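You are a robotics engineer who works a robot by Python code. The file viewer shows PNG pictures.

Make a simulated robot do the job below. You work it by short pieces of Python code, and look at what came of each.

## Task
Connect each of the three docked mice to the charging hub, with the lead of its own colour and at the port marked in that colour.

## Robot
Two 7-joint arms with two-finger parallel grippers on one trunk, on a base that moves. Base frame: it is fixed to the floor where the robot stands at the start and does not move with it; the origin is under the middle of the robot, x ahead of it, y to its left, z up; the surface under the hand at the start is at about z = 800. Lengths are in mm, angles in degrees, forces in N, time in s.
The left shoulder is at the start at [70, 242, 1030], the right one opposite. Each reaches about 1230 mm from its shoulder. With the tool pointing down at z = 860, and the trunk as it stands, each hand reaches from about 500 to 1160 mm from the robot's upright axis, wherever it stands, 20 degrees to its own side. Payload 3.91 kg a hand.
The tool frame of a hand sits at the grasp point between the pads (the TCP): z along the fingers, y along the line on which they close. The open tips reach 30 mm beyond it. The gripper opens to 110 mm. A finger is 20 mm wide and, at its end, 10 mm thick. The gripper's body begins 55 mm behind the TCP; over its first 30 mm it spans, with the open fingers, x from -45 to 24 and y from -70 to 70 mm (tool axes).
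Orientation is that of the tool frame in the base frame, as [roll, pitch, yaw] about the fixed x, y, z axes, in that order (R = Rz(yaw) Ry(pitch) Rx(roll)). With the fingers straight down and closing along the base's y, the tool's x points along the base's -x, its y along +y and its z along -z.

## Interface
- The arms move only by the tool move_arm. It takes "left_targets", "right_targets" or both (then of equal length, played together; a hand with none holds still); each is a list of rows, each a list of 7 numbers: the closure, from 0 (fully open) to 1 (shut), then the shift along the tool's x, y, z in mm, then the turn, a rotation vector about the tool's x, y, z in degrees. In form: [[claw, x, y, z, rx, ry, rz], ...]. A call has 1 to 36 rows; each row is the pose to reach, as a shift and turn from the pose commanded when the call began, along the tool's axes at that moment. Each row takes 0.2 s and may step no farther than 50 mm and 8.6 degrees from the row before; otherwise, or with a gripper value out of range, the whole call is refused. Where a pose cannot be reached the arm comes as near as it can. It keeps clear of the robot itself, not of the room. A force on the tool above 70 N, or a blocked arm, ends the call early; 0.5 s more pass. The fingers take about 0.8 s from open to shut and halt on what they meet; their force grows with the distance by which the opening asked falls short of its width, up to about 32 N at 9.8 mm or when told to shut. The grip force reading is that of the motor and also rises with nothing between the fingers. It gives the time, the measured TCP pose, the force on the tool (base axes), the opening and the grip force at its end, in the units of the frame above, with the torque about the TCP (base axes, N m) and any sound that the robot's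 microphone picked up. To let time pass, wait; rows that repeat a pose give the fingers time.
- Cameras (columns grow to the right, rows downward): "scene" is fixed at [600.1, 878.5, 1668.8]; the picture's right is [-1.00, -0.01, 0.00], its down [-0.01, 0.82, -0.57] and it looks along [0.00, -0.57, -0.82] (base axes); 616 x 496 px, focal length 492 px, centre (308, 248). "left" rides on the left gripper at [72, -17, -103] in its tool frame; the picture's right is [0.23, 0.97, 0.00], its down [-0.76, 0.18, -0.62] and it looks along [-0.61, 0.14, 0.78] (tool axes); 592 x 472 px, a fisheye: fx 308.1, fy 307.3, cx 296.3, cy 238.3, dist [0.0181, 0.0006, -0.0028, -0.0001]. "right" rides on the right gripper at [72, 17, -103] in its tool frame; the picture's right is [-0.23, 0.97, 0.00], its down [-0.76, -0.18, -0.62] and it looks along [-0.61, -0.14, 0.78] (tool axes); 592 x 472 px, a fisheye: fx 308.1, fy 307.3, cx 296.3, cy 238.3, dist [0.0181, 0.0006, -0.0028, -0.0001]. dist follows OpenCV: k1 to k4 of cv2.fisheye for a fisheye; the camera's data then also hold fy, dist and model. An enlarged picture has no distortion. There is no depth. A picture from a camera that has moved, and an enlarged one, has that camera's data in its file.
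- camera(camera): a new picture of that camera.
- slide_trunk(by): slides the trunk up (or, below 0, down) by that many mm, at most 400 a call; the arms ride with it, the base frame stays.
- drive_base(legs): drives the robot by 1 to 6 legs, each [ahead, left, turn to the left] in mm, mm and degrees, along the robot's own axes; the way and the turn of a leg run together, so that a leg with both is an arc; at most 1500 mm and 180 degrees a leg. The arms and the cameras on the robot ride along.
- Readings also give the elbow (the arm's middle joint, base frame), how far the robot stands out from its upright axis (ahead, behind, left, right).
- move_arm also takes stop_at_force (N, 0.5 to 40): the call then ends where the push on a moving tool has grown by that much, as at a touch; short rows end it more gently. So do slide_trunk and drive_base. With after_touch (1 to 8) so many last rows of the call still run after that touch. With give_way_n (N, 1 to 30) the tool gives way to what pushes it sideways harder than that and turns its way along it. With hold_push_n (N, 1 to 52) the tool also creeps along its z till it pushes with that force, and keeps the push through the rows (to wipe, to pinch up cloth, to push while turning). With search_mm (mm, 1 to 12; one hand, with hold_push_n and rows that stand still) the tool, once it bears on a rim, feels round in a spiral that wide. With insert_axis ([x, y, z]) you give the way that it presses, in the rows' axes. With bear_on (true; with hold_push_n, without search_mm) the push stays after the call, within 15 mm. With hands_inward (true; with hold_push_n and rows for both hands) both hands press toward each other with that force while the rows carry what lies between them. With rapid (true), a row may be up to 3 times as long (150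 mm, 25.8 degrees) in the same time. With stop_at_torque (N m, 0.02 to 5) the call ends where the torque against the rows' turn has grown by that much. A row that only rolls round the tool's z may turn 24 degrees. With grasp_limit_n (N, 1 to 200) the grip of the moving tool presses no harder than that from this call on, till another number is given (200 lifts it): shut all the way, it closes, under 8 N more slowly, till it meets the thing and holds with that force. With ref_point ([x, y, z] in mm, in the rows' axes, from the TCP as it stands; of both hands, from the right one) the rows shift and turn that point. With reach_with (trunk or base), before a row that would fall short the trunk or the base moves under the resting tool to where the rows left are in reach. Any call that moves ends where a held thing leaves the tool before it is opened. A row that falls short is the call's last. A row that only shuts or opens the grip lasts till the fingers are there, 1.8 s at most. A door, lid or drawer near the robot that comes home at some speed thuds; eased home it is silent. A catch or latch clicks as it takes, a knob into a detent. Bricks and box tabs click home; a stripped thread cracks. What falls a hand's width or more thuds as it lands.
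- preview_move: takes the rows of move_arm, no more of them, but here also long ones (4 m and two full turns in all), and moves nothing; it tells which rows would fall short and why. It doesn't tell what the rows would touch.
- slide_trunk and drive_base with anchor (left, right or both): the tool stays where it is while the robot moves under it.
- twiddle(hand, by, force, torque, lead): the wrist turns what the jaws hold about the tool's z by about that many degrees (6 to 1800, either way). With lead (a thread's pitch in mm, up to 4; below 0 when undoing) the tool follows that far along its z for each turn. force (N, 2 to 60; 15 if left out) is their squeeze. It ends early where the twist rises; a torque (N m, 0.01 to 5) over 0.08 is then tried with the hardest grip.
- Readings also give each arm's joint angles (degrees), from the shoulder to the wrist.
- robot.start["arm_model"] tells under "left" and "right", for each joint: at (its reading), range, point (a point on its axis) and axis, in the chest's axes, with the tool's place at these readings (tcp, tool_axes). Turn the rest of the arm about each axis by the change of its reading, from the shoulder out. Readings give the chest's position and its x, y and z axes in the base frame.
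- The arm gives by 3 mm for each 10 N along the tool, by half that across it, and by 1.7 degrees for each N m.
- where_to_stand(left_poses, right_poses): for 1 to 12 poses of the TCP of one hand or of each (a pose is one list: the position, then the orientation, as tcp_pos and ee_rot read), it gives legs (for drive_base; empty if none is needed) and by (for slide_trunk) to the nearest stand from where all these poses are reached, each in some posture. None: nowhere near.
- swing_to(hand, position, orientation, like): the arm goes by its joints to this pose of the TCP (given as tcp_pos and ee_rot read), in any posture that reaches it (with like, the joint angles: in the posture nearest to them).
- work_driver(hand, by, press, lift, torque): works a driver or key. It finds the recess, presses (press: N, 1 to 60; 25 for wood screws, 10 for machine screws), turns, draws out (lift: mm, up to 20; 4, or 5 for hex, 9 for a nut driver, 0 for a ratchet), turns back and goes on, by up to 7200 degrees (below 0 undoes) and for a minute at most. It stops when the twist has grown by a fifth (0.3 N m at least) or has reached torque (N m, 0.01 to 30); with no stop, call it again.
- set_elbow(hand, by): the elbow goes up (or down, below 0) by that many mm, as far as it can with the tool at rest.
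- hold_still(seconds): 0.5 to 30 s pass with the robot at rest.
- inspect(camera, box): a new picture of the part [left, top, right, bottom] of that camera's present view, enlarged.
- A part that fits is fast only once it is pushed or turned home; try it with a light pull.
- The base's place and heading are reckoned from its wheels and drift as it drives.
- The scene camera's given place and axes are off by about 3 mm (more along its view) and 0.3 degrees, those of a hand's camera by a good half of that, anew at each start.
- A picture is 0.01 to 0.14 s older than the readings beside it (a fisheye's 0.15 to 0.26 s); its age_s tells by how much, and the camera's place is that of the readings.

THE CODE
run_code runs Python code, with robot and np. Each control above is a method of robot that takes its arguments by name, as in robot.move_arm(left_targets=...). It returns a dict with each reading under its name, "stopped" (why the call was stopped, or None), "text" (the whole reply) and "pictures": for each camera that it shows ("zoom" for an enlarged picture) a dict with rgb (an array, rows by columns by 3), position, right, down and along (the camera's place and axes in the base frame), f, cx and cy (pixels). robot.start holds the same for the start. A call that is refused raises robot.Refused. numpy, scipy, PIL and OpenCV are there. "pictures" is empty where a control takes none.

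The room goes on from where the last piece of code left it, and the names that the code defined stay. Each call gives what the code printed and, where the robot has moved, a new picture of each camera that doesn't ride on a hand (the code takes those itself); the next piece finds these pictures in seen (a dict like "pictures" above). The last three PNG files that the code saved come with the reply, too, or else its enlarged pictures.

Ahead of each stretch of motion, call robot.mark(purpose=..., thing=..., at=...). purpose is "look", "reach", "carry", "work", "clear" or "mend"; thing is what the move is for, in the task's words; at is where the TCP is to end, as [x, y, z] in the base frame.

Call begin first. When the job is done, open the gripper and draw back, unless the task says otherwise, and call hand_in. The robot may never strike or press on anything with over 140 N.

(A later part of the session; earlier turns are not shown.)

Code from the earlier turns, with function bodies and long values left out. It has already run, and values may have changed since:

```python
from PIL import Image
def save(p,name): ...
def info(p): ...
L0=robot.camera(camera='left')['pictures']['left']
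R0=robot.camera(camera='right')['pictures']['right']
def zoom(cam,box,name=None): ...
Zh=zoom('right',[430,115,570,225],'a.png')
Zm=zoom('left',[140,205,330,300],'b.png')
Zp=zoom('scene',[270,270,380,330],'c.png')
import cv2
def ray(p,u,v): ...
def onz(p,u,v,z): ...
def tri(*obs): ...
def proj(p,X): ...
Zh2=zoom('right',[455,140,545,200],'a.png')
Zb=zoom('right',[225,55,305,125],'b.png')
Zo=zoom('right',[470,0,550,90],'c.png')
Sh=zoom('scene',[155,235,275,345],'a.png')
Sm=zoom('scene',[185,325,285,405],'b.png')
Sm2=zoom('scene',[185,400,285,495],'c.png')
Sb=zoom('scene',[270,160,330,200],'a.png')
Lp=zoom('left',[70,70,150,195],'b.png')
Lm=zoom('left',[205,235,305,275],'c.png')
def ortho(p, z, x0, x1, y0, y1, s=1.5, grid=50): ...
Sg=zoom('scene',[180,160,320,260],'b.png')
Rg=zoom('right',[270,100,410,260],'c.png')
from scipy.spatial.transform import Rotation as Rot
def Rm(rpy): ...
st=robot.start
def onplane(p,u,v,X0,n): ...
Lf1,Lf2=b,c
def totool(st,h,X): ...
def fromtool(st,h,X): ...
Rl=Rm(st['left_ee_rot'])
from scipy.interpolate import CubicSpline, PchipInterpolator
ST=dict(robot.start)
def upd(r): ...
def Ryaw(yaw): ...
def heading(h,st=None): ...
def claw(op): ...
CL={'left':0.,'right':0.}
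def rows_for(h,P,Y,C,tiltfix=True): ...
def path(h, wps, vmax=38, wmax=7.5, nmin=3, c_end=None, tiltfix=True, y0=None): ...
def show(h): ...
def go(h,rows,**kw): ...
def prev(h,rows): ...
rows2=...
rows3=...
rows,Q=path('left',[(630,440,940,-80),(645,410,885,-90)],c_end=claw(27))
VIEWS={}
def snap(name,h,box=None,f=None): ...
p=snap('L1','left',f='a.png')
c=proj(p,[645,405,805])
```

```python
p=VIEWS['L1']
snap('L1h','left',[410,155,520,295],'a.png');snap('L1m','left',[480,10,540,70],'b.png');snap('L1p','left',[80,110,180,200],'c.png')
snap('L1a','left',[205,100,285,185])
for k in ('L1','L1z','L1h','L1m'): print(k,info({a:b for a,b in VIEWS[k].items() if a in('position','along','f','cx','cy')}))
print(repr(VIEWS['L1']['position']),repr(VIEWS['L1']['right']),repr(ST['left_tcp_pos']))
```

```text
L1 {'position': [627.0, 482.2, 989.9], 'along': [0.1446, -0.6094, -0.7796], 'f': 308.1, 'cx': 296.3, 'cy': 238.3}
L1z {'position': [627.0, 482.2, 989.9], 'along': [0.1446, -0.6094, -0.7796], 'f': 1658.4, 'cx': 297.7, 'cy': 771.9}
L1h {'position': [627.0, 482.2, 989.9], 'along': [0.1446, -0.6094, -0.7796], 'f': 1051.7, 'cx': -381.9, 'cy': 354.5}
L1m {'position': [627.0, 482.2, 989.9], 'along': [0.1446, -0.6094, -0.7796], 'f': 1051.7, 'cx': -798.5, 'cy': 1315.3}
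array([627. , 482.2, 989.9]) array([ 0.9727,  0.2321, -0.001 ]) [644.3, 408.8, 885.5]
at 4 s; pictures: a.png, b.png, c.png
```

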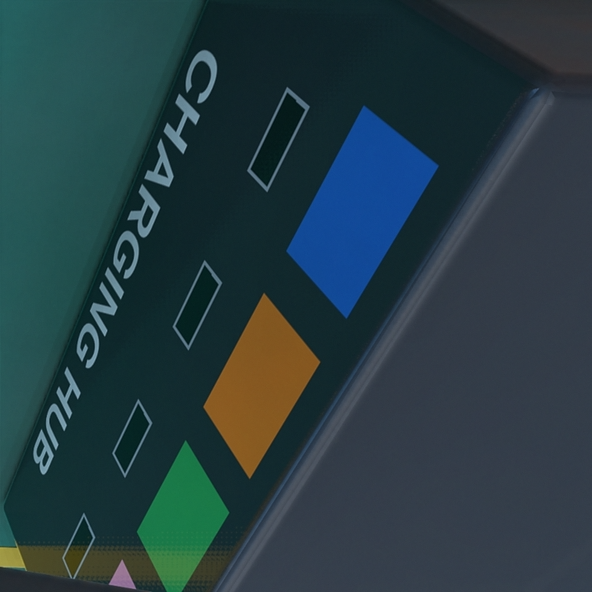

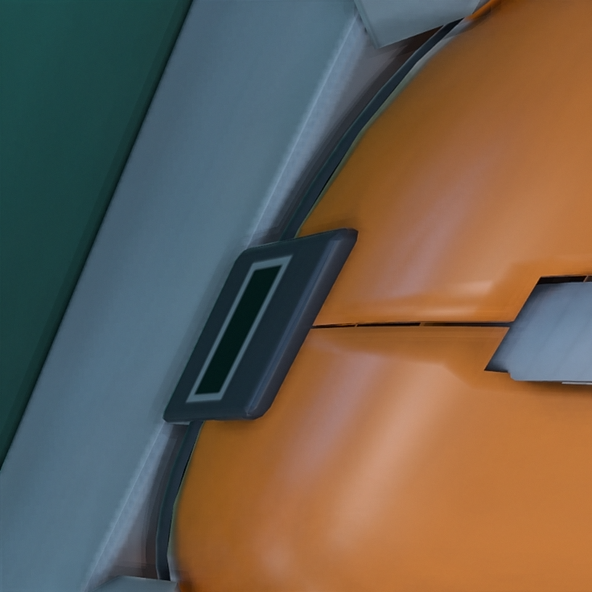

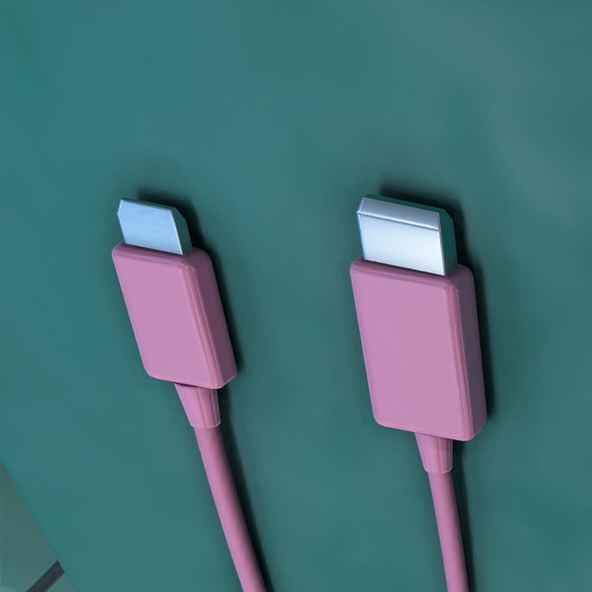

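```python
from scipy.optimize import least_squares
OBS=[]
def ob(pt,**kw):
    for v,uv in kw.items(): OBS.append((pt,v,uv[0],uv[1],uv[2] if len(uv)>2 else 1.2))
ob('Lb_b-',Zh2=(401,211),L1h=(286,250));ob('Lb_b+',Zh2=(495,178),L1h=(364,106));ob('Lb_t+',Zh2=(540,197),L1h=(438,166));ob('Lb_t-',Zh2=(443,231),L1h=(347,318))
ob('Lo_b-',Zh2=(283,253),L1h=(203,407));ob('Lo_b+',Zh2=(372,221),L1h=(264,293));ob('Lo_t+',Zh2=(412,241),L1h=(320,361));ob('Lo_t-',Zh2=(319,274),L1h=(250,478))
ob('Lg_b-',Zh2=(168,293),L1h=(136,531));ob('Lg_b+',Zh2=(254,263),L1h=(186,440));ob('Lg_t+',Zh2=(288,284),L1h=(229,513));ob('Lp_b+',Zh2=(142,303),L1h=(122,559))
ob('Hb',Zh2=(415,179),L1h=(278,139.5));ob('Ho',Zh2=(298,221),L1h=(197.3,305));ob('Hg',Zh2=(186,261),L1h=(132,438));ob('Hp',Zh2=(80,299),L1h=(78.7,546))
ob('Mo',L1m=(240.5,329),Zm=(120,274.5),Zh=(535,175,2),Sm=(343,133,3))
ob('Mb',Lm=(124.5,259),Sm=(372,416,3));ob('Mp',Lm=(458.5,271),Sm2=(391,228,3))
ob('oCr',L1z=(378,135,3),Zo=(189,507),Zp=(101,305,2));ob('pCr',L1p=(206,425,2),Lp=(145,111),Zo=(109,63,2),Zp=(495,148,2))
ob('pAr',L1p=(438,470,2),Lp=(181,237),Zo=(86,220),Zp=(391,150,2));ob('oAr',Zo=(224,394),Lp=(414,456),Zp=(208,308,2),L1z=(28,41,3))
ob('oCt',L1z=(291,431,2),Zo=(97,525),Zp=(107,219,2),Lp=(337,520))
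ob('hubc',Sh=(398,324,3),Zh=(445,256,2),L1h=(541,91,4))
ob('bAt',Zb=(329,122,2),Sb=(483,286,3));ob('bCt',Zb=(160,268,2),Sb=(419,175,3))
def posekey(p): return (p['cam'],)+tuple(np.round(p['position'],1))
def corrected(p,ext,vw=np.zeros(6)):
    A=np.array([p['right'],p['down'],p['along']]).T;U,_,Vt=np.linalg.svd(A);A=U@Vt
    e=np.array(ext)+vw
    q=dict(p);q['position']=np.array(p['position'])+A@e[:3];B=A@Rot.from_rotvec(np.radians(e[3:])).as_matrix()
    q['right'],q['down'],q['along']=B.T;return q
def BA(sv=(0.3,0.06),verbose=True,extra=None):
    global EXT,PTS,VW
    pts=sorted({o[0] for o in OBS if len({posekey(VIEWS[q[1]]) for q in OBS if q[0]==o[0]})>1})
    O=[o for o in OBS if o[0] in pts]
    keys=sorted({posekey(VIEWS[o[1]]) for o in O if VIEWS[o[1]]['cam']!='scene'})
    cams=['left','right','scene']
    X0=np.array([tri(*[(VIEWS[o[1]],o[2],o[3]) for o in O if o[0]==k])[0] for k in pts])
    vs=sorted({o[1] for o in O})
    byv={v:(np.array([pts.index(o[0]) for o in O if o[1]==v]),np.array([o[2:] for o in O if o[1]==v],float)) for v in vs}
    def res(x,det=False):
        E=x[:18].reshape(3,6);V=x[18:18+6*len(keys)].reshape(-1,6);X=x[18+6*len(keys):].reshape(-1,3)
        r=[];D={}
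        for v in vs:
            p=VIEWS[v];q=corrected(p,E[cams.index(p['cam'])],V[keys.index(posekey(p))] if p['cam']!='scene' else np.zeros(6))
            i,m=byv[v];c=(X[i]-q['position'])@np.array([q['right'],q['down'],q['along']]).T
            uv=c[:,:2]/c[:,2:]*p['f']+[p['cx'],p['cy']];e=uv-m[:,:2];r.append((e/m[:,2:]).ravel());D[v]=e
        if det: return D
        r.append((E/np.array([[1.7]*3+[.17]*3]*2+[[3,3,5]+[.3]*3])).ravel());r.append((V/np.array([sv[0]]*3+[sv[1]]*3)).ravel())
        if extra: r.append(np.ravel(extra(dict(zip(pts,X)),dict(zip(cams,E)))))
        return np.concatenate(r)
    s=least_squares(res,np.r_[np.zeros(18+6*len(keys)),X0.ravel()],loss='soft_l1',f_scale=2.5)
    x=s.x;EXT=dict(zip(cams,x[:18].reshape(3,6)));VW=dict(zip(keys,x[18:18+6*len(keys)].reshape(-1,6)));PTS=dict(zip(pts,x[18+6*len(keys):].reshape(-1,3)))
    print('cost',round(s.cost,1),'n',len(O))
    if verbose:
        for c in cams: print(c,EXT[c].round(2))
        for k in keys: print(k,VW[k].round(2))
        for v,e in res(x,True).items(): print(v,'rms',np.sqrt((e**2).mean()).round(2),'max',abs(e).max().round(1),end='; ')
        print()
def C(v):
    p=VIEWS[v] if isinstance(v,str) else v
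    return corrected(p,EXT[p['cam']],VW.get(posekey(p),np.zeros(6)))
def extra(P,E):
    r=[(P[a][2]-P['Hb'][2])/0.1 for a in('Ho','Hg','Hp')]+[(P[a][2]-P['Mo'][2])/0.2 for a in('Mb','Mp')]
    r+=[(P['oCr'][2]-P['pCr'][2])/.3,(P['oAr'][2]-P['pAr'][2])/.3,(P['oCt'][2]-P['bCt'][2])/.4]
    return r
BA(extra=extra)
for k,v in PTS.items(): print(k,v.round(1))
for v in('L0','L1'):
    q=C(v);print(np.round(q['R'].T@(q['position']-q['tcp']),2))
```

```text
cost 12.8 n 66
left [-0.11  0.23  2.35  0.04 -0.05 -0.22]
right [ 0.11  0.39 -1.85  0.07 -0.05  0.11]
scene [-0.86 -0.44  2.    0.16 -0.32 -0.2 ]
('left', np.float64(402.4), np.float64(636.8), np.float64(1182.8)) [ 0.01  0.02  0.02  0.    0.01 -0.02]
('left', np.float64(627.0), np.float64(482.2), np.float64(989.9)) [-0.02 -0.01  0.04  0.   -0.02 -0.  ]
('right', np.float64(557.8), np.float64(135.3), np.float64(1201.6)) [ 0.    0.01 -0.05  0.01 -0.01  0.01]
L1h rms 0.22 max 0.9; L1m rms 0.18 max 0.2; L1p rms 0.53 max 0.7; L1z rms 0.87 max 1.4; Lm rms 0.15 max 0.2; Lp rms 0.82 max 1.5; Sb rms 0.59 max 1.1; Sh rms 1.2 max 1.6; Sm rms 1.76 max 2.5; Sm2 rms 1.26 max 1.3; Zb rms 0.16 max 0.3; Zh rms 0.46 max 0.9; Zh2 rms 0.33 max 0.9; Zm rms 0.26 max 0.4; Zo rms 0.78 max 1.2; Zp rms 1.18 max 2.3; 
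Hb [744.7 430.1 838.7]
Hg [756.5 367.3 838.7]
Ho [750.6 398.7 838.7]
Hp [762.2 336.2 838.7]
Lb_b+ [742.5 442.  852.2]
Lb_b- [747.1 418.4 851.9]
Lb_t+ [742.7 441.9 869.1]
Lb_t- [747.1 418.4 869.2]
Lg_b+ [754.4 379.3 852.1]
Lg_b- [758.9 355.5 851.8]
Lg_t+ [754.4 379.  869.2]
Lo_b+ [748.4 410.7 852.2]
Lo_b- [752.8 387.  852.2]
Lo_t+ [748.4 410.7 869.2]
Lo_t- [753.  387.  869.2]
Lp_b+ [760.2 347.9 852.2]
Mb [713.7 599.5 838.6]
Mo [728.8 516.9 838.6]
Mp [698.  683.  838.6]
bAt [592.8  92.3 807.6]
bCt [607.6  56.  805.8]
hubc [741.  455.  875.5]
oAr [610.7 426.7 807.1]
oCr [648.6 425.9 806.2]
oCt [647.7 389.6 805.8]
pAr [545.3 360.3 807. ]
pCr [507.6 359.4 806. ]
[  70.58  -17.04 -102.96]
[  71.51  -16.36 -102.95]
at 4 s; pictures: none, as the robot has not moved
```

```python
def intool(v):
    q=C(v);r=dict(q);R=q['R']
    r['position']=R.T@(q['position']-q['tcp'])
    for k in('right','down','along'): r[k]=R.T@q[k]
    return r
T0=intool('Lf1');T1=intool('L1z')
def withpose(p,T,dy=0):
    r=dict(p)
    for k in('right','down','along'): r[k]=(T0[k]+T1[k])/2
    r['position']=(T0['position']+T1['position'])/2+np.array([0,dy,0]);return r
d=(110-27.1)/2
print(tri((withpose(Lf1,T0,d),486,157),(withpose(VIEWS['L1z'],T0),158,352)))
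print(tri((withpose(Lf2,T0,-d),119,99),(withpose(VIEWS['L1z'],T0),486,425)))
snap('L1f','left',[235,145,375,265],'a.png')
im=np.clip(VIEWS['L1f']['rgb'].astype(float)*2.2,0,255).astype(np.uint8);Image.fromarray(im).save('a.png')
```

```text
(array([ 10. , -15.1,  29.1]), [0.1, 0.1])
(array([ 9.9, 13.9, 28.7]), [0.0, 0.0])
at 4 s; pictures: a.png
```

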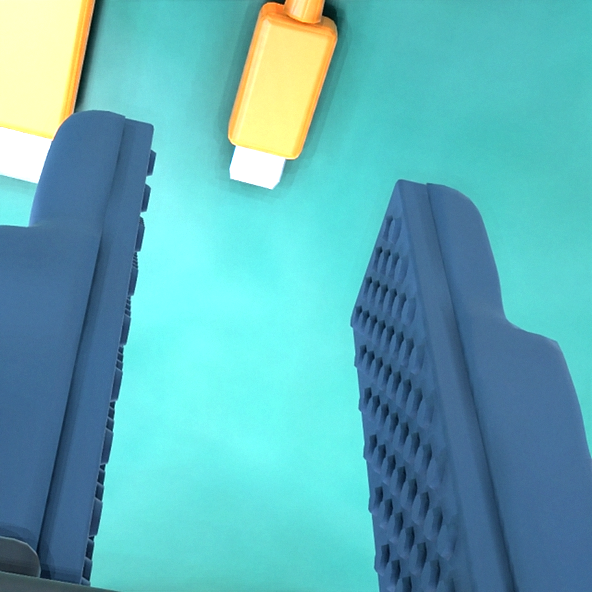

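```python
q=C('L1z')
print([onz(q,u,v,z).round(1) for u,v,z in((308,388,808.5),(352,212,808.5),(259,366,807),(357,388,807))])
rows,Q=path('left',[(648.7,410.2,842,-91.4)],vmax=14)
go('left',rows)
rows=[[CL['left'],0,0,z,0,0,0] for z in np.arange(2,13.1,1.0)]
go('left',rows,stop_at_force=2.5)
p=snap('L2','left',f='a.png')
snap('L2z','left',[245,140,345,240],'b.png')
print(np.round(totool(ST,'left',p['position']),2))
```

```text
[array([648. , 396.6, 808.5]), array([647.7, 417.9, 808.5]), array([641.9, 397.2, 807. ]), array([653.7, 397.2, 807. ])]
t 5.6 stopped None left [648.9, 411.4, 843.1] [-179.9, -0.5, 88.2] hd -91.80 F [0.1, -0.2, -0.1] T [0.0, -0.01, -0.02] open 27.1 0.1 
   q [-37.2, 123.4, 24.7, 119.0, 105.6, -63.3, -48.8] elbow [282.2, 686.2, 1259.0]
    ["left joints allow a turn about the tool's z of: [120.0, -230.0]"]
t 8.4 stopped None left [649.9, 411.2, 831.0] [-179.9, -0.5, 88.2] hd -91.80 F [-0.3, 0.0, 0.0] T [-0.03, 0.02, 0.03] open 27.1 0.1 
   q [-38.5, 123.6, 24.5, 118.9, 104.7, -62.2, -48.3] elbow [291.7, 680.9, 1254.1]
    ["left joints allow a turn about the tool's z of: [120.0, -230.0]"]
[  73.01  -17.05 -102.74]
at 8 s; pictures: scene, a.png, b.png
```

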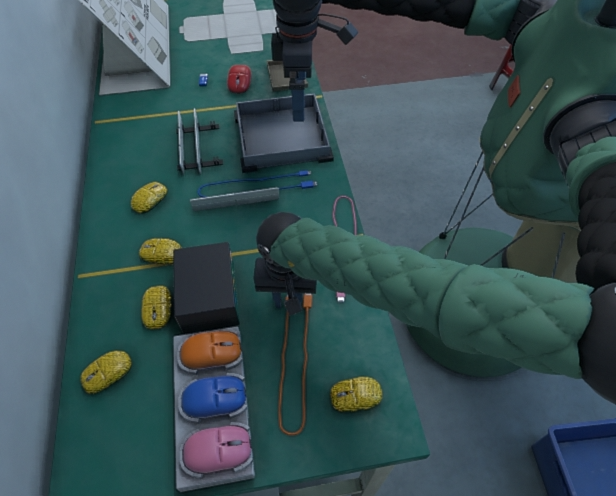

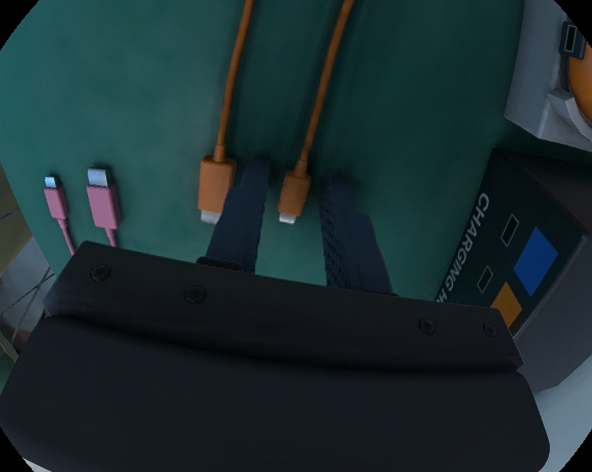

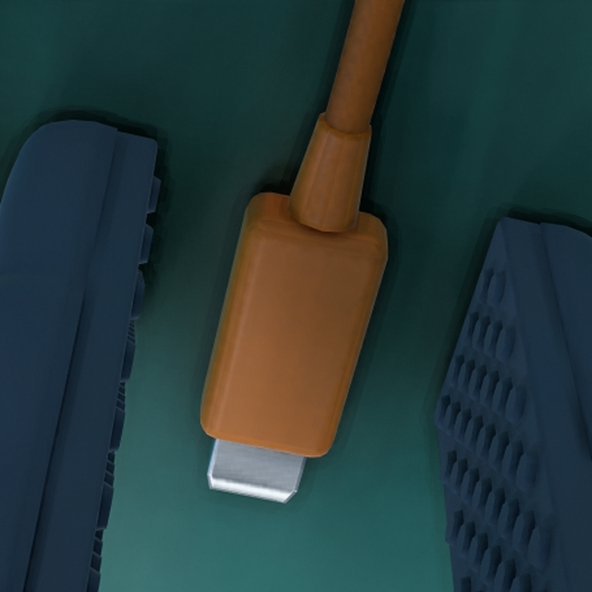

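```python
snap('L2h','left',[470,195,570,325],'a.png');snap('L2m','left',[545,10,591,70],'b.png');snap('L2p','left',[30,160,130,250],'c.png')
for v in('L0','L1','L2'):
    p=VIEWS[v];A=np.array([p['right'],p['down'],p['along']]).T
    print(v,p['position'],np.round(p['R'].T@(p['position']-p['tcp']),2),np.round(Rot.from_matrix(p['R'].T@A).as_euler('xyz',degrees=True),2))
```

```text
L0 [ 402.4  636.8 1182.8] [  72.24  -17.33 -104.65] [-3.872e+01 -6.000e-02  7.687e+01]
L1 [627.  482.2 989.9] [  73.15  -16.6  -104.69] [-38.56  -0.11  76.98]
L2 [635.3 483.8 934.4] [  73.01  -17.05 -102.74] [-3.869e+01 -4.000e-02  7.690e+01]
at 8 s; pictures: a.png, b.png, c.png
```

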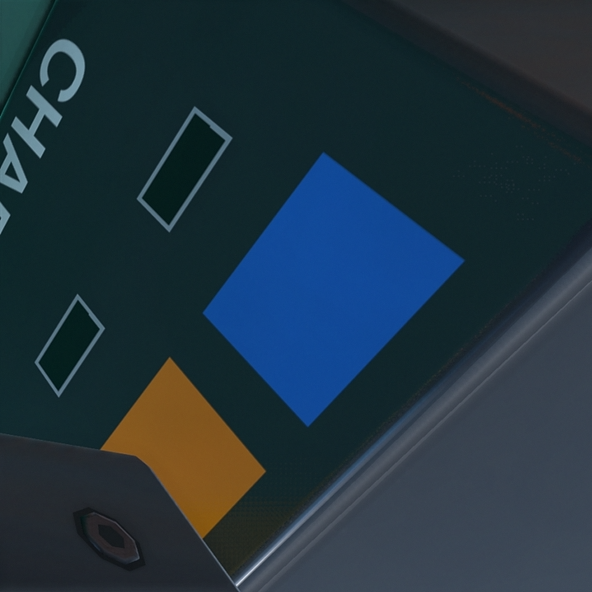

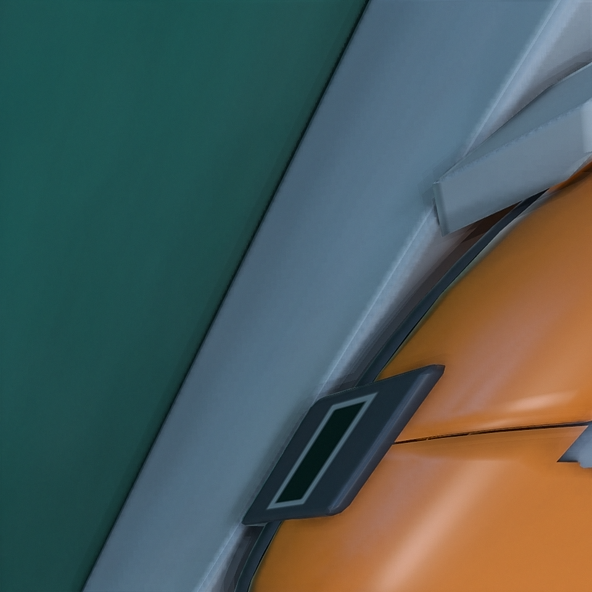

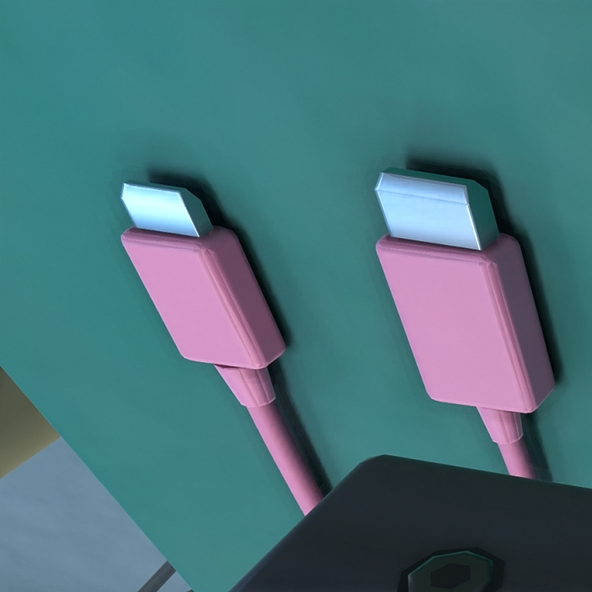

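```python
def qc(c):  # centre of a quadrilateral seen in perspective
    c=np.c_[np.array(c,float),np.ones(4)];x=np.cross(np.cross(c[0],c[2]),np.cross(c[1],c[3]));return tuple(x[:2]/x[2])
ob('Lb_b+',L2h=(323,152));ob('Lb_t+',L2h=(465,261));ob('Lb_t-',L2h=(308,426));ob('Lb_b-',L2h=(203,313));ob('Lo_b+',L2h=(169.5,357));ob('Lo_t+',L2h=(266,471))
ob('Hb',L2h=qc([(194,106),(233,139),(169,233),(136,199)]));ob('Ho',L2h=qc([(78,294),(105,328),(59,397),(34,362)]))
ob('Mo',L2m=qc([(329,406),(379,392),(307,503),(266,509)]))
ob('oCr',L2z=(345,128,4));ob('oCt',L2z=(248,496,3));ob('pCr',L2p=(259,402,3));ob('pAr',L2p=(507,438,3))
# sharp plug corners
ob('pA_c1',L1p=(357,212),L2p=(375,190));ob('pA_c2',L1p=(440,230),L2p=(468,205));ob('pA_c3',L1p=(445,275),L2p=(481,250))
ob('pC_c1',L1p=(118,215),L2p=(121,198));ob('pC_c3',L1p=(182,254),L2p=(199,237))
ob('oC_c1',L1z=(261,420),L2z=(209,486));ob('oC_c2',L1z=(318,433),L2z=(286,500))
BA(sv=(0.7,0.12),extra=extra)
for k,v in PTS.items(): print(k,v.round(1),end='; ')
```

```text
cost 22.0 n 93
left [ 0.43  0.46  2.5   0.05 -0.01 -0.19]
right [-0.16  0.59 -1.33  0.03 -0.08  0.08]
scene [-1.34  0.18 -1.16  0.14 -0.34 -0.15]
('left', np.float64(402.4), np.float64(636.8), np.float64(1182.8)) [ 0.17 -0.02  0.19  0.01  0.05 -0.04]
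('left', np.float64(627.0), np.float64(482.2), np.float64(989.9)) [ 0.65 -1.3   0.59 -0.   -0.07 -0.01]
('left', np.float64(635.3), np.float64(483.8), np.float64(934.4)) [-0.76  1.51 -0.4   0.02  0.01 -0.03]
('right', np.float64(557.8), np.float64(135.3), np.float64(1201.6)) [-0.03  0.1  -0.22  0.01 -0.04  0.04]
L1h rms 0.36 max 0.9; L1m rms 0.47 max 0.6; L1p rms 0.32 max 0.9; L1z rms 0.45 max 1.0; L2h rms 0.37 max 0.8; L2m rms 0.42 max 0.5; L2p rms 0.69 max 1.7; L2z rms 1.03 max 2.1; Lm rms 0.14 max 0.2; Lp rms 0.93 max 1.8; Sb rms 0.6 max 1.0; Sh rms 1.14 max 1.5; Sm rms 1.82 max 3.1; Sm2 rms 1.17 max 1.3; Zb rms 0.16 max 0.3; Zh rms 0.32 max 0.4; Zh2 rms 0.39 max 0.9; Zm rms 0.4 max 0.5; Zo rms 0.79 max 1.4; Zp rms 1.16 max 2.1; 
Hb [746.2 430.4 836.8]; Hg [758.1 367.4 836.8]; Ho [752.2 399.  836.8]; Hp [763.8 336.2 836.8]; Lb_b+ [744.2 442.5 850.2]; Lb_b- [748.7 418.8 850.1]; Lb_t+ [744.3 442.4 867.4]; Lb_t- [748.7 418.7 867.4]; Lg_b+ [756.  379.5 850.3]; Lg_b- [760.5 355.6 850. ]; Lg_t+ [756.  379.2 867.5]; Lo_b+ [750.  411.  850.3]; Lo_b- [754.4 387.2 850.4]; Lo_t+ [750.  411.  867.5]; Lo_t- [754.5 387.3 867.5]; Lp_b+ [761.8 347.9 850.4]; Mb [715.4 600.7 836.3]; Mo [730.5 517.7 836.3]; Mp [699.5 684.6 836.4]; bAt [593.5  91.2 805.5]; bCt [608.3  54.8 803.8]; hubc [742.6 455.6 873.8]; oAr [611.6 427.2 805. ]; oC_c1 [644.8 390.7 804.9]; oC_c2 [651.8 390.9 805.2]; oCr [649.7 426.2 804.1]; oCt [648.7 389.8 803.8]; pA_c1 [538.8 403.6 806.4]; pA_c2 [550.6 403.8 806.4]; pA_c3 [550.6 396.8 806.2]; pAr [546.  360.5 804.9]; pC_c1 [502.7 394.  804.4]; pC_c3 [510.7 389.7 804.2]; pCr [508.1 359.5 803.9];
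at 8 s; pictures: none, as the robot has not moved
```

```python
def camRt(q): return np.array([q['right'],q['down'],q['along']]).T,np.array(q['position'])
MOUNT={}
def mount(h):
    Rs=[];ts=[];seenk=set()
    for v,p in VIEWS.items():
        if p['cam']==h and posekey(p) in VW and posekey(p) not in seenk:
            seenk.add(posekey(p));A,t=camRt(C(v));Rs.append(p['R'].T@A);ts.append(p['R'].T@(t-p['tcp']))
    print(np.round(ts,1).tolist())
    MOUNT[h]=(Rot.from_matrix(Rs).mean().as_matrix(),np.mean(ts,0));return MOUNT[h]
print(mount('left'))
def toolcam(p,dy=0):
    A,t=MOUNT[p['cam']];r=dict(p);r['right'],r['down'],r['along']=A.T;r['position']=t+np.array([0,dy,0]);return r
def toolpose(v):
    q=C(v);A,t=camRt(q);Am,tm=MOUNT[q['cam']];R=A@Am.T;return R,t-R@tm
f1=tri((toolcam(Lf1,d),486,157),(toolcam(VIEWS['L1z']),158,352));f2=tri((toolcam(Lf2,-d),119,99),(toolcam(VIEWS['L1z']),486,425));print(f1,f2)
R,t=toolpose('L2');print(t.round(2),Rot.from_matrix(R).as_euler('xyz',degrees=True).round(2))
print('tips',(R@f1[0]+t).round(1),(R@f2[0]+t).round(1))
for k in('oCt','oCr','oC_c1','oC_c2'): print(k,(R.T@(PTS[k]-t)).round(2))
```

```text
[[70.4, -16.3, -102.8], [72.2, -15.3, -101.7], [70.2, -16.7, -102.3]]
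(array([[ 0.22913815, -0.7602278 , -0.60790575],
       [ 0.97338698,  0.18131378,  0.14015383],
       [ 0.00367285, -0.62384213,  0.78154175]]), array([  70.90435259,  -16.09248184, -102.29966239]))
(array([  9.8, -14.4,  29.8]), [0.1, 0.1]) (array([ 9.9, 14.6, 29.3]), [0.0, 0.0])
[649.36 410.45 831.06] [-179.95   -0.48   88.23]
tips [635.2 420.9 801.4] [664.2 420.1 801.8]
oCt [-2.091e+01  2.000e-02  2.707e+01]
oCr [15.54 -0.09 27.06]
oC_c1 [-20.07  -3.93  26.03]
oC_c2 [-19.73   3.11  25.67]
at 8 s; pictures: none, as the robot has not moved
```

```python
go('left',[[1,0,0,0,0,0,0]])
snap('L3','left',f='a.png');snap('L3z','left',[245,140,345,240],'b.png')
```

```text
t 9.2 stopped None left [649.7, 411.2, 831.2] [180.0, -0.3, 88.2] hd -91.80 F [-0.1, -0.4, -0.2] T [0.0, 0.01, 0.0] open 10.8 31.8 
   q [-38.4, 123.6, 24.5, 118.9, 104.8, -62.2, -48.4] elbow [287.1, 685.3, 1250.8]
    ["left joints allow a turn about the tool's z of: [120.0, -230.0]"]
at 9 s; pictures: scene, a.png, b.png
```

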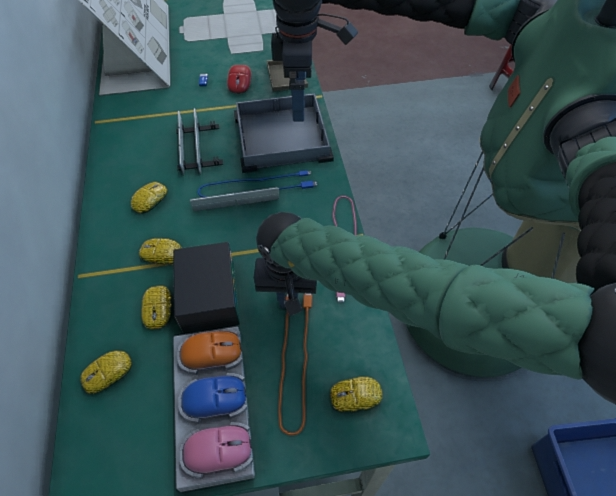

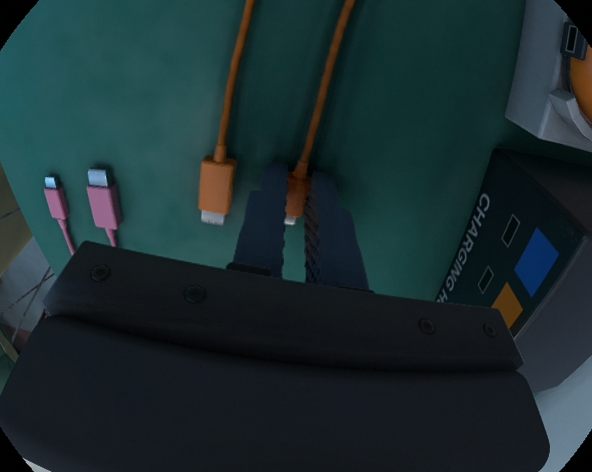

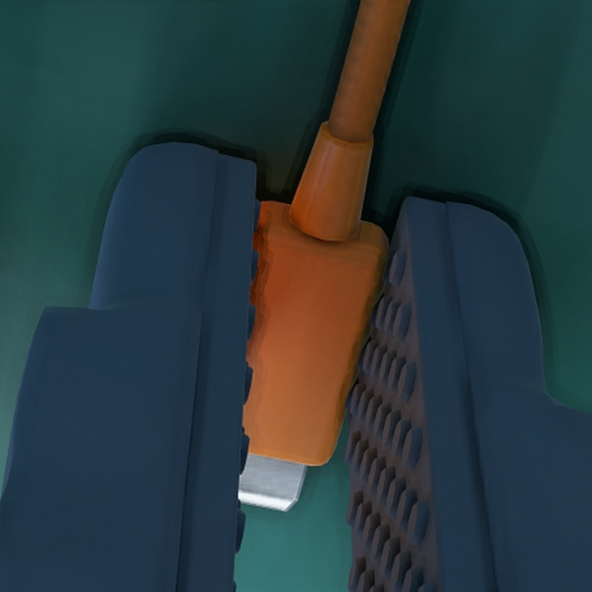

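```python
from scipy.ndimage import map_coordinates, gaussian_filter
def axes(hd):
    a=np.radians(hd);return np.array([np.cos(a),np.sin(a),0]),np.array([-np.sin(a),np.cos(a),0]),np.array([0,0,1.])
HD=10.55;nI,tI,zI=axes(HD)
for v,k,cs in (('L2h','Hb',[(194,106),(233,139),(169,233),(136,199)]),('L1m','Mo',[(253,263),(292,255),(220,400),(186,402)]),('L1m','Mo',[(256,269),(282,265),(218,392),(194,395)])):
    print(k,[np.round([(onplane(C(v),u,w,PTS[k],nI)-PTS[k])@a for a in(tI,zI)],2).tolist() for u,w in cs])
for k in('Lb_b+','Lb_t-'): print(k,np.round([(PTS[k]-PTS['Hb'])@a for a in(nI,tI,zI)],2))
```

```text
Hb [[7.32, -3.57], [7.26, 3.57], [-7.39, 3.48], [-7.37, -3.54]]
Mo [[5.27, -2.88], [5.29, 2.12], [-5.64, 2.12], [-5.61, -2.88]]
Mo [[4.74, -2.02], [4.66, 1.42], [-4.97, 1.25], [-5.06, -2.16]]
Lb_b+ [ 0.19 12.25 13.38]
Lb_t- [  0.34 -11.97  30.58]
at 9 s; pictures: none, as the robot has not moved
```

```python
def rect(c,w,h,hd=HD):
    n,t,z=axes(hd);c=np.array(c);return np.array([c-t*w/2-z*h/2,c+t*w/2-z*h/2,c+t*w/2+z*h/2,c-t*w/2+z*h/2])
def fitquad(img,Q,rng,mode,N=24):
    # mode 'ridge': bright line; 'edge': step
    L=[];qual=[]
    cen=Q.mean(0)
    for i in range(4):
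        a,b=Q[i],Q[(i+1)%4];t=(b-a)/np.linalg.norm(b-a);n=np.array([-t[1],t[0]])
        if n@((a+b)/2-cen)<0:n=-n
        s=np.arange(-rng,rng+.01,.25);P=[]
        for f in np.linspace(.2,.8,N):
            c=a+(b-a)*f;xy=c+np.outer(s,n)
            pr=map_coordinates(img,[xy[:,1],xy[:,0]],order=1,mode='nearest')
            g=pr-pr.min() if mode=='ridge' else np.maximum(-np.gradient(pr),0)
            j=g.argmax();w=np.maximum(g-0.5*g[j],0)
            lo=j
            while lo>0 and w[lo-1]>0: lo-=1
            hi=j
            while hi<len(w)-1 and w[hi+1]>0: hi+=1
            if w[lo:hi+1].sum()>0: P.append(c+n*(s[lo:hi+1]@w[lo:hi+1])/w[lo:hi+1].sum())
        P=np.array(P)
        if len(P)<6: return None,9
        l=cv2.fitLine(P.astype(np.float32),cv2.DIST_HUBER,0,.01,.01).ravel();nn=np.array([-l[1],l[0]])
        qual.append(np.sqrt(np.mean(((P-l[2:])@nn)**2)));L.append(np.r_[nn,-nn@l[2:]])
    X=np.array([np.cross(L[i-1],L[i]) for i in range(4)]);return X[:,:2]/X[:,2:],max(qual)
LABCOL={}
def measure(v,k,search=3.0,q=None):
    p=VIEWS[v];q=q or C(v);rgb=p['rgb'].astype(float);H,W=rgb.shape[:2]
    if k[0]=='L':
        c=PTS['H'+k[1]]+zI*22;R3=rect(c,24.2,17.2);mode='edge'
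    else:
        c=PTS[k];R3=rect(c,14,6.4) if k[0]=='H' else rect(c,10.3,4.2);mode='ridge'
    Q=np.array([proj(q,x) for x in R3]);s=np.linalg.norm(Q[1]-Q[0])/np.linalg.norm(R3[1]-R3[0])
    if Q.min()<2 or Q.max()>W-2 or (np.array(c)-q['position'])@q['along']<0: return None
    img=gaussian_filter(rgb.max(2) if mode=='edge' else rgb.min(2),0.7)
    m=int(search*s)+3;o=np.floor(Q.min(0)).astype(int)-int(1.5*s)-2;sz=np.ceil(Q.max(0)).astype(int)+int(1.5*s)+2-o
    T=np.zeros((sz[1],sz[0]),np.uint8);pts=np.round((Q-o)*16).astype(np.int32)
    if mode=='edge': cv2.fillPoly(T,[pts],255,cv2.LINE_AA,4)
    else: cv2.polylines(T,[pts],True,255,max(1,int(round(.5*s))),cv2.LINE_AA,4)
    pad=400;I=np.pad(img,pad,mode='edge')[o[1]+pad-m:o[1]+pad+sz[1]+m,o[0]+pad-m:o[0]+pad+sz[0]+m]
    cc=cv2.matchTemplate(I.astype(np.float32),gaussian_filter(T.astype(np.float32),.8),cv2.TM_CCOEFF_NORMED)
    j=np.unravel_index(cc.argmax(),cc.shape);Q=Q+[j[1]-m,j[0]-m]
    if cc.max()<(.7 if mode=='edge' else .45) or Q.min()<2 or Q.max()>W-2: return None
    hh=min(np.abs(np.cross(Q[1]-Q[0],Q[3]-Q[0]))/np.linalg.norm(Q[1]-Q[0]),99)
    rng=max(2,min(1.0*s,hh*.4))
    for it in range(2):
        Q2,ql=fitquad(img,Q,rng,mode)
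        if Q2 is None or abs(Q2-Q).max()>3*s: return None
        Q=Q2
    if ql>.8: return None
    return Q,round(float(cc.max()),2),round(float(ql),2)
CN=['b-','b+','t+','t-']
def auto(v,ks=None,search=3.0,q=None):
    global OBS
    got=[]
    for k in ks or ['Hb','Ho','Hg','Hp','Lb','Lo','Lg','Lp','Mo','Mb','Mp']:
        m=measure(v,k,search,q)
        if m is None: continue
        Q=m[0]+0.0;got.append((k,)+m[1:])
        names=[k+'_'+c for c in CN]+([] if k[0]=='L' else [k])
        OBS=[o for o in OBS if not(o[1]==v and o[0] in names)]
        for c,x in zip(CN,Q): OBS.append((k+'_'+c,v,x[0],x[1],.5 if k[0]=='L' else 1.0))
        if k[0]!='L': OBS.append((k,v,*qc(Q),.5))
    print(v,got);return got
import warnings;warnings.filterwarnings('ignore')
snap('L3h','left',[470,195,570,325]);snap('L3m','left',[545,10,591,70]);snap('L3p','left',[30,160,130,250],'c.png')
for v in('Zh2','L1h','L2h','L3h','L1m','L2m','L3m','Lm','Zm'): auto(v)
# near-identical views: follow the hand-picked points by template
def track(v0,v1,ks=None,r=14,m=30):
    a=VIEWS[v0]['rgb'];b=VIEWS[v1]['rgb']
    for o in list(OBS):
        if o[1]==v0 and (ks is None or o[0] in ks):
            u,w=int(round(o[2])),int(round(o[3]));T=a[w-r:w+r+1,u-r:u+r+1];I=b[w-r-m:w+r+m+1,u-r-m:u+r+m+1]
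            if I.shape[:2]!=(2*(r+m)+1,)*2: continue
            cc=cv2.matchTemplate(I,T,cv2.TM_CCOEFF_NORMED);j=np.unravel_index(cc.argmax(),cc.shape)
            OBS.append((o[0],v1,o[2]+j[1]-m,o[3]+j[0]-m,o[4]));print(o[0],j[1]-m,j[0]-m,round(cc.max(),2))
track('L2p','L3p')
BA(sv=(0.8,0.12),extra=extra)
print({k:PTS[k].round(1).tolist() for k in('Hb','Ho','Hg','Hp','Mo','Mb','Mp')})
```

```text
Zh2 [('Hb', 0.83, 0.16), ('Ho', 0.8, 0.15), ('Hg', 0.82, 0.05), ('Hp', 0.52, 0.03), ('Lb', 0.96, 0.04), ('Lo', 0.94, 0.03), ('Lg', 0.9, 0.03), ('Lp', 0.95, 0.04)]
L1h [('Hb', 0.84, 0.12), ('Ho', 0.8, 0.09), ('Hg', 0.9, 0.06), ('Hp', 0.75, 0.05), ('Lb', 0.96, 0.03), ('Lo', 0.92, 0.04)]
L2h [('Hb', 0.93, 0.16), ('Ho', 0.91, 0.11), ('Lb', 0.96, 0.03)]
L3h [('Hb', 0.93, 0.16), ('Ho', 0.9, 0.11), ('Lb', 0.96, 0.03)]
L1m []
L2m []
L3m []
Lm [('Mb', 0.56, 0.06), ('Mp', 0.6, 0.03)]
Zm [('Mb', 0.51, 0.37)]
pCr 1 1 0.99
pAr 1 1 1.0
pA_c1 1 1 0.99
pA_c2 1 2 1.0
pA_c3 1 1 1.0
pC_c1 0 1 1.0
pC_c3 0 1 0.99
cost 45.0 n 155
left [ 0.5   0.77  2.74  0.08 -0.01 -0.19]
right [-0.15  0.67 -1.18  0.02 -0.08  0.08]
scene [-1.39  0.38 -1.43  0.13 -0.35 -0.14]
('left', np.float64(402.4), np.float64(636.8), np.float64(1182.8)) [ 0.27 -0.07  0.32  0.01  0.06 -0.03]
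('left', np.float64(627.0), np.float64(482.2), np.float64(989.9)) [ 0.94 -1.76  0.58  0.01 -0.08 -0.02]
('left', np.float64(635.1), np.float64(483.9), np.float64(934.6)) [-0.53  0.66  0.07 -0.    0.01 -0.  ]
('left', np.float64(635.3), np.float64(483.8), np.float64(934.4)) [-0.51  1.05 -0.44  0.03 -0.   -0.04]
('right', np.float64(557.8), np.float64(135.3), np.float64(1201.6)) [-0.03  0.15 -0.25  0.01 -0.04  0.04]
L1h rms 0.15 max 0.8; L1m rms 0.56 max 0.7; L1p rms 0.44 max 1.3; L1z rms 0.41 max 0.9; L2h rms 0.09 max 0.4; L2m rms 0.57 max 0.7; L2p rms 0.46 max 1.2; L2z rms 1.28 max 2.5; L3h rms 0.04 max 0.1; L3p rms 0.54 max 1.2; Lm rms 0.34 max 0.7; Lp rms 0.95 max 1.9; Sb rms 0.72 max 1.1; Sh rms 1.2 max 1.5; Sm rms 1.86 max 3.2; Sm2 rms 1.37 max 1.4; Zb rms 0.19 max 0.3; Zh rms 0.27 max 0.4; Zh2 rms 0.08 max 0.2; Zm rms 2.91 max 5.8; Zo rms 0.81 max 1.5; Zp rms 1.15 max 2.1; 
{'Hb': [746.4, 430.6, 836.4], 'Ho': [752.3, 399.0, 836.4], 'Hg': [758.2, 367.5, 836.5], 'Hp': [764.1, 336.0, 836.4], 'Mo': [730.9, 517.9, 836.0], 'Mb': [715.8, 600.9, 836.0], 'Mp': [699.9, 684.8, 836.0]}
at 9 s; pictures: c.png
```

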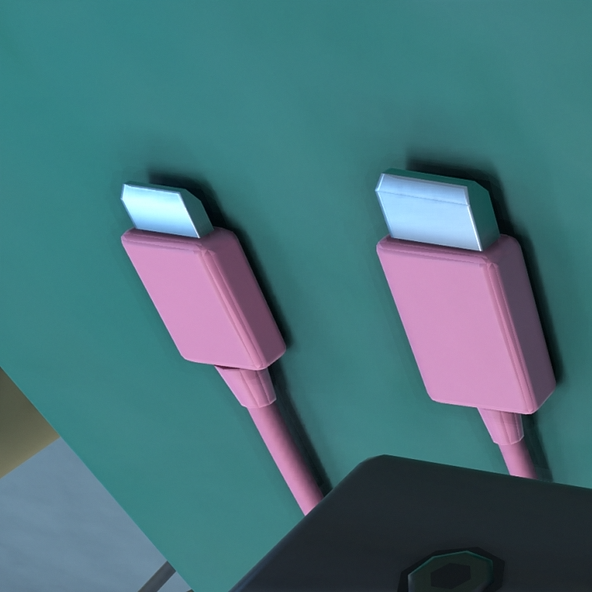

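```python
_measure0=measure
def measure(v,k,search=3.0,q=None):
    if k[0]!='M': return _measure0(v,k,search,q)
    p=VIEWS[v];q=q or C(v);rgb=p['rgb'].astype(float);H,W=rgb.shape[:2]
    c=PTS[k]
    if (c-q['position'])@q['along']<0: return None
    pr=lambda w,h:np.array([proj(q,x) for x in rect(c,w,h)])
    Q=pr(9.7,3.4);Qo=pr(10.9,4.8);Qb=pr(13.5,7.5);s=np.linalg.norm(Q[1]-Q[0])/9.7
    if Q.min()<2 or Q.max()>W-2: return None
    img=gaussian_filter(rgb[...,1],0.6)
    m=int(search*s)+3;o=np.floor(Qb.min(0)).astype(int);sz=np.ceil(Qb.max(0)).astype(int)-o+1
    T=np.full((sz[1],sz[0]),60,np.uint8);M=np.zeros_like(T);f=lambda X:[np.round((X-o)*16).astype(np.int32)]
    cv2.fillPoly(T,f(Qo),130,cv2.LINE_AA,4);cv2.fillPoly(T,f(Q),20,cv2.LINE_AA,4);cv2.fillPoly(M,f(Qb),1,8,4)
    pad=400;I=np.pad(img,pad,mode='edge')[o[1]+pad-m:o[1]+pad+sz[1]+m,o[0]+pad-m:o[0]+pad+sz[0]+m]
    cc=cv2.matchTemplate(I.astype(np.float32),gaussian_filter(T.astype(np.float32),.8),cv2.TM_CCOEFF_NORMED,mask=M.astype(np.float32));cc=np.nan_to_num(cc,nan=0,posinf=0,neginf=0)
    j=np.unravel_index(cc.argmax(),cc.shape);Q=Q+[j[1]-m,j[0]-m]
    if cc.max()<.6 or Q.min()<2 or Q.max()>W-2: return None
    for it in range(2):
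        Q2,ql=fitquad(-img,Q,max(2,.4*s),'edge')
        if Q2 is None or abs(Q2-Q).max()>2*s: return None
        Q=Q2
    if ql>.8: return None
    return Q,round(float(cc.max()),2),round(float(ql),2)
OBS=[o for o in OBS if not(o[0][0]=='M' and '_' in o[0]) and not(o[0]=='Mb' and o[1]=='Zm')]
for v in('L1m','L2m','L3m','Lm','Zm'): auto(v,['Mo','Mb','Mp'])
BA(sv=(0.8,0.12),extra=extra)
print({k:PTS[k].round(1).tolist() for k in('Hb','Ho','Hg','Hp','Mo','Mb','Mp')})
for k in('Mo','Hb'):
    print([np.round([(PTS[k+'_'+c]-PTS[k])@a for a in(nI,tI,zI)],2).tolist() for c in CN])
mount('left')
f1=tri((toolcam(Lf1,d),486,157),(toolcam(VIEWS['L1z']),158,352));f2=tri((toolcam(Lf2,-d),119,99),(toolcam(VIEWS['L1z']),486,425));print(f1,f2)
for v in('L2','L3'):
    R,t=toolpose(v);print(v,t.round(2),Rot.from_matrix(R).as_euler('xyz',degrees=True).round(2),[(k,(R.T@(PTS[k]-t)).round(2)) for k in('oCt','oCr','oC_c1','oC_c2')])
R,t=toolpose('L3');z2=(R.T@(PTS['oC_c2']-t))[2]
print('held corner',onz(toolcam(VIEWS['L3z']),286,508,z2).round(2))
```

```text
L1m [('Mo', 0.95, 0.05)]
L2m [('Mo', 0.96, 0.03)]
L3m [('Mo', 0.96, 0.03)]
Lm [('Mb', 0.83, 0.05), ('Mp', 0.81, 0.08)]
Zm [('Mo', 0.62, 0.11), ('Mb', 0.62, 0.09)]
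cost 21.2 n 172
left [ 0.57  0.92  2.68  0.09 -0.03 -0.17]
right [-0.32  0.78 -1.11  0.03 -0.07  0.09]
scene [-0.8   0.61 -0.49  0.15 -0.38 -0.17]
('left', np.float64(402.4), np.float64(636.8), np.float64(1182.8)) [ 0.3  -0.02  0.32  0.03  0.08 -0.06]
('left', np.float64(627.0), np.float64(482.2), np.float64(989.9)) [ 0.83 -1.75  0.58  0.01 -0.06 -0.01]
('left', np.float64(635.1), np.float64(483.9), np.float64(934.6)) [-0.52  0.66  0.07 -0.01 -0.    0.01]
('left', np.float64(635.3), np.float64(483.8), np.float64(934.4)) [-0.44  1.01 -0.44  0.01 -0.03 -0.02]
('right', np.float64(557.8), np.float64(135.3), np.float64(1201.6)) [-0.07  0.17 -0.24  0.02 -0.03  0.05]
L1h rms 0.15 max 0.9; L1m rms 0.09 max 0.1; L1p rms 0.46 max 1.3; L1z rms 0.46 max 1.0; L2h rms 0.09 max 0.4; L2m rms 0.06 max 0.1; L2p rms 0.43 max 1.1; L2z rms 1.18 max 2.1; L3h rms 0.03 max 0.1; L3m rms 0.05 max 0.1; L3p rms 0.53 max 1.2; Lm rms 0.08 max 0.1; Lp rms 1.01 max 2.2; Sb rms 0.82 max 1.3; Sh rms 1.31 max 1.9; Sm rms 1.48 max 2.5; Sm2 rms 0.91 max 1.0; Zb rms 0.21 max 0.3; Zh rms 0.53 max 0.9; Zh2 rms 0.08 max 0.2; Zm rms 0.3 max 0.5; Zo rms 0.84 max 1.5; Zp rms 1.2 max 2.2; 
{'Hb': [746.4, 430.5, 836.7], 'Ho': [752.3, 398.9, 836.6], 'Hg': [758.2, 367.4, 836.7], 'Hp': [764.1, 335.9, 836.6], 'Mo': [730.2, 517.4, 836.8], 'Mb': [714.8, 601.1, 836.8], 'Mp': [699.2, 684.7, 836.8]}
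[[0.05, -4.79, -1.86], [-0.08, 4.81, -1.71], [-0.06, 4.81, 1.87], [0.02, -4.8, 1.76]]
[[0.01, -7.01, -3.22], [-0.0, 7.12, -3.2], [-0.02, 6.9, 3.18], [0.0, -7.01, 3.15]]
[[69.9, -15.9, -102.9], [72.1, -14.9, -101.6], [70.2, -16.3, -102.2], [69.9, -16.2, -101.9]]
(array([  9.6, -14.2,  30. ]), [0.1, 0.1]) (array([ 9.6, 14.8, 29.6]), [0.0, 0.0])
L2 [649.51 410.77 831.15] [-179.94   -0.44   88.2 ] [('oCt', array([-21.08,   0.15,  27.38])), ('oCr', array([15.34,  0.05, 27.33])), ('oC_c1', array([-20.03,  -3.82,  25.92])), ('oC_c2', array([-19.68,   3.19,  25.56]))]
L3 [649.22 410.71 830.81] [-179.94   -0.38   88.19] [('oCt', array([-20.99,   0.45,  27.06])), ('oCr', array([15.44,  0.33, 26.97])), ('oC_c1', array([-19.93,  -3.53,  25.6 ])), ('oC_c2', array([-19.59,   3.49,  25.24]))]
held corner [-20.32   3.36  25.24]
at 9 s; pictures: none, as the robot has not moved
```

```python
def usepose(v):
    R,t=toolpose(v);h=VIEWS[v]['cam']
    ST[h+'_tcp_pos']=t.tolist();ST[h+'_ee_rot']=Rot.from_matrix(R).as_euler('xyz',degrees=True).tolist()
def tcp_for(k,tip,gap,hd=HD): return PTS[k]-nI*gap-Ryaw(hd)@np.array(tip)
TIP=np.array([-21.7,0.3,27.0])
usepose('L3')
g=tcp_for('Mo',TIP,10);print(g)
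robot.mark(purpose='carry',thing='small plug of the orange lead to the orange mouse',at=tcp_for('Mo',TIP,-6.5).round(1).tolist())
rows,Q=path('left',[(650,413,852,-85),(660,460,872,-35),(680,503,866,3),(*g,HD)],vmax=25,wmax=7)
print(len(rows));go('left',rows)
def around(name,h,X,r,f=None,p=None):
    p=p or VIEWS[name[:-1]]
    c=proj(corrected(p,EXT[h]),X);b=[max(0,c[0]-r),max(0,c[1]-r),min(591,c[0]+r),min(471,c[1]+r)]
    return snap(name,h,b,f)
snap('L4','left',f='a.png');around('L4m','left',PTS['Mo']-nI*6,36,'b.png')
```

```text
[699.11641112 511.277104   863.80862083]
17
t 13.1 stopped None left [699.8, 511.1, 863.2] [-179.5, 0.2, -169.4] hd 10.60 F [0.2, 0.6, 0.3] T [-0.01, 0.0, -0.01] open 10.9 32.0 
   q [-31.4, 127.6, 12.6, 107.7, 116.3, -59.0, 35.9] elbow [277.7, 665.0, 1297.3]
    ["left joints allow a turn about the tool's z of: [210.0, -150.0]"]
at 13 s; pictures: scene, a.png, b.png
```

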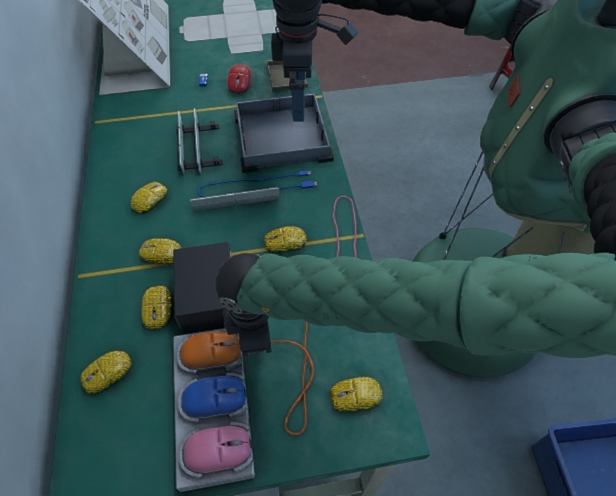

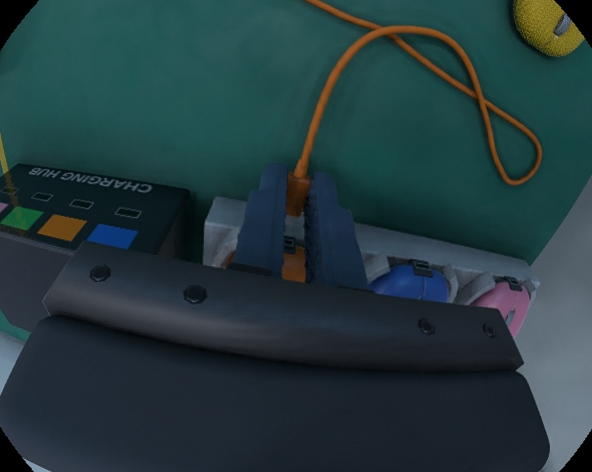

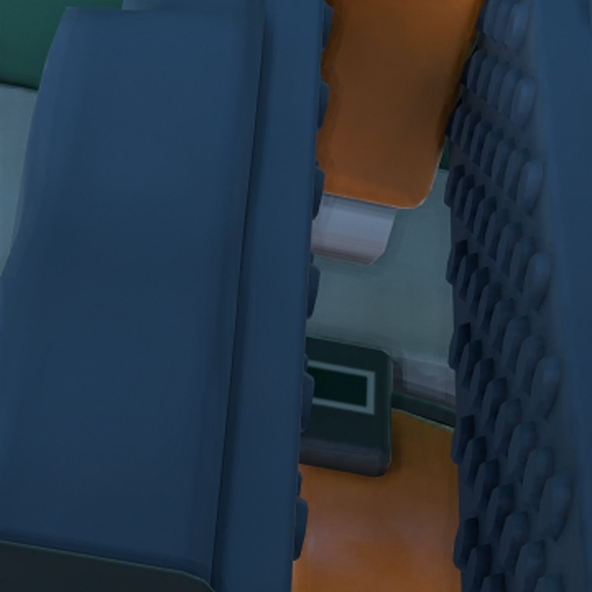

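```python
snap('L4h','left',[30,180,160,260],'a.png');snap('L4b','left',[395,245,445,290]);snap('L4p','left',[490,262,540,305]);snap('L4z','left',[245,140,345,240],'c.png')
for v in('L4h','L4b','L4p'): auto(v)
im=VIEWS['L4m']['rgb'];Image.fromarray(np.clip(cv2.resize(im[230:450,260:420],None,fx=4,fy=4,interpolation=cv2.INTER_CUBIC)*1.8,0,255).astype(np.uint8)).save('b.png')
BA(sv=(0.8,0.12),extra=extra,verbose=False);mount('left')
print({k:PTS[k].round(1).tolist() for k in('Hb','Ho','Hg','Hp','Mo','Mb','Mp')})
R,t=toolpose('L4');print(t.round(2),Rot.from_matrix(R).as_euler('xyz',degrees=True).round(2),'port in tool',(R.T@(PTS['Mo']-t)).round(2))
for c in CN: print(c,(proj(C('L4m'),PTS['Mo_'+c])-[260,230])*4+1.5)
```

```text
L4h [('Hb', 0.78, 0.09), ('Ho', 0.79, 0.09), ('Lo', 0.9, 0.05)]
L4b [('Mb', 0.92, 0.08)]
L4p [('Mp', 0.86, 0.08)]
cost 30.6 n 208
[[71.0, -15.5, -102.7], [73.3, -14.8, -101.6], [71.4, -16.2, -102.2], [71.1, -16.1, -101.9], [71.7, -15.0, -101.7]]
{'Hb': [746.7, 431.6, 836.7], 'Ho': [752.6, 400.1, 836.7], 'Hg': [758.5, 368.5, 836.7], 'Hp': [764.5, 336.9, 836.7], 'Mo': [730.4, 518.5, 836.9], 'Mb': [714.5, 602.4, 836.9], 'Mp': [698.6, 686.0, 837.0]}
[699.61 511.57 862.75] [-1.797e+02  9.000e-02 -1.697e+02] port in tool [-31.45   1.47  25.9 ]
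b- [-70.66041604 497.04700424]
b+ [429.71864439 587.91108171]
t+ [426.20325428 709.97492551]
t- [-82.9049598  617.70753334]
at 13 s; pictures: a.png, c.png, b.png
```

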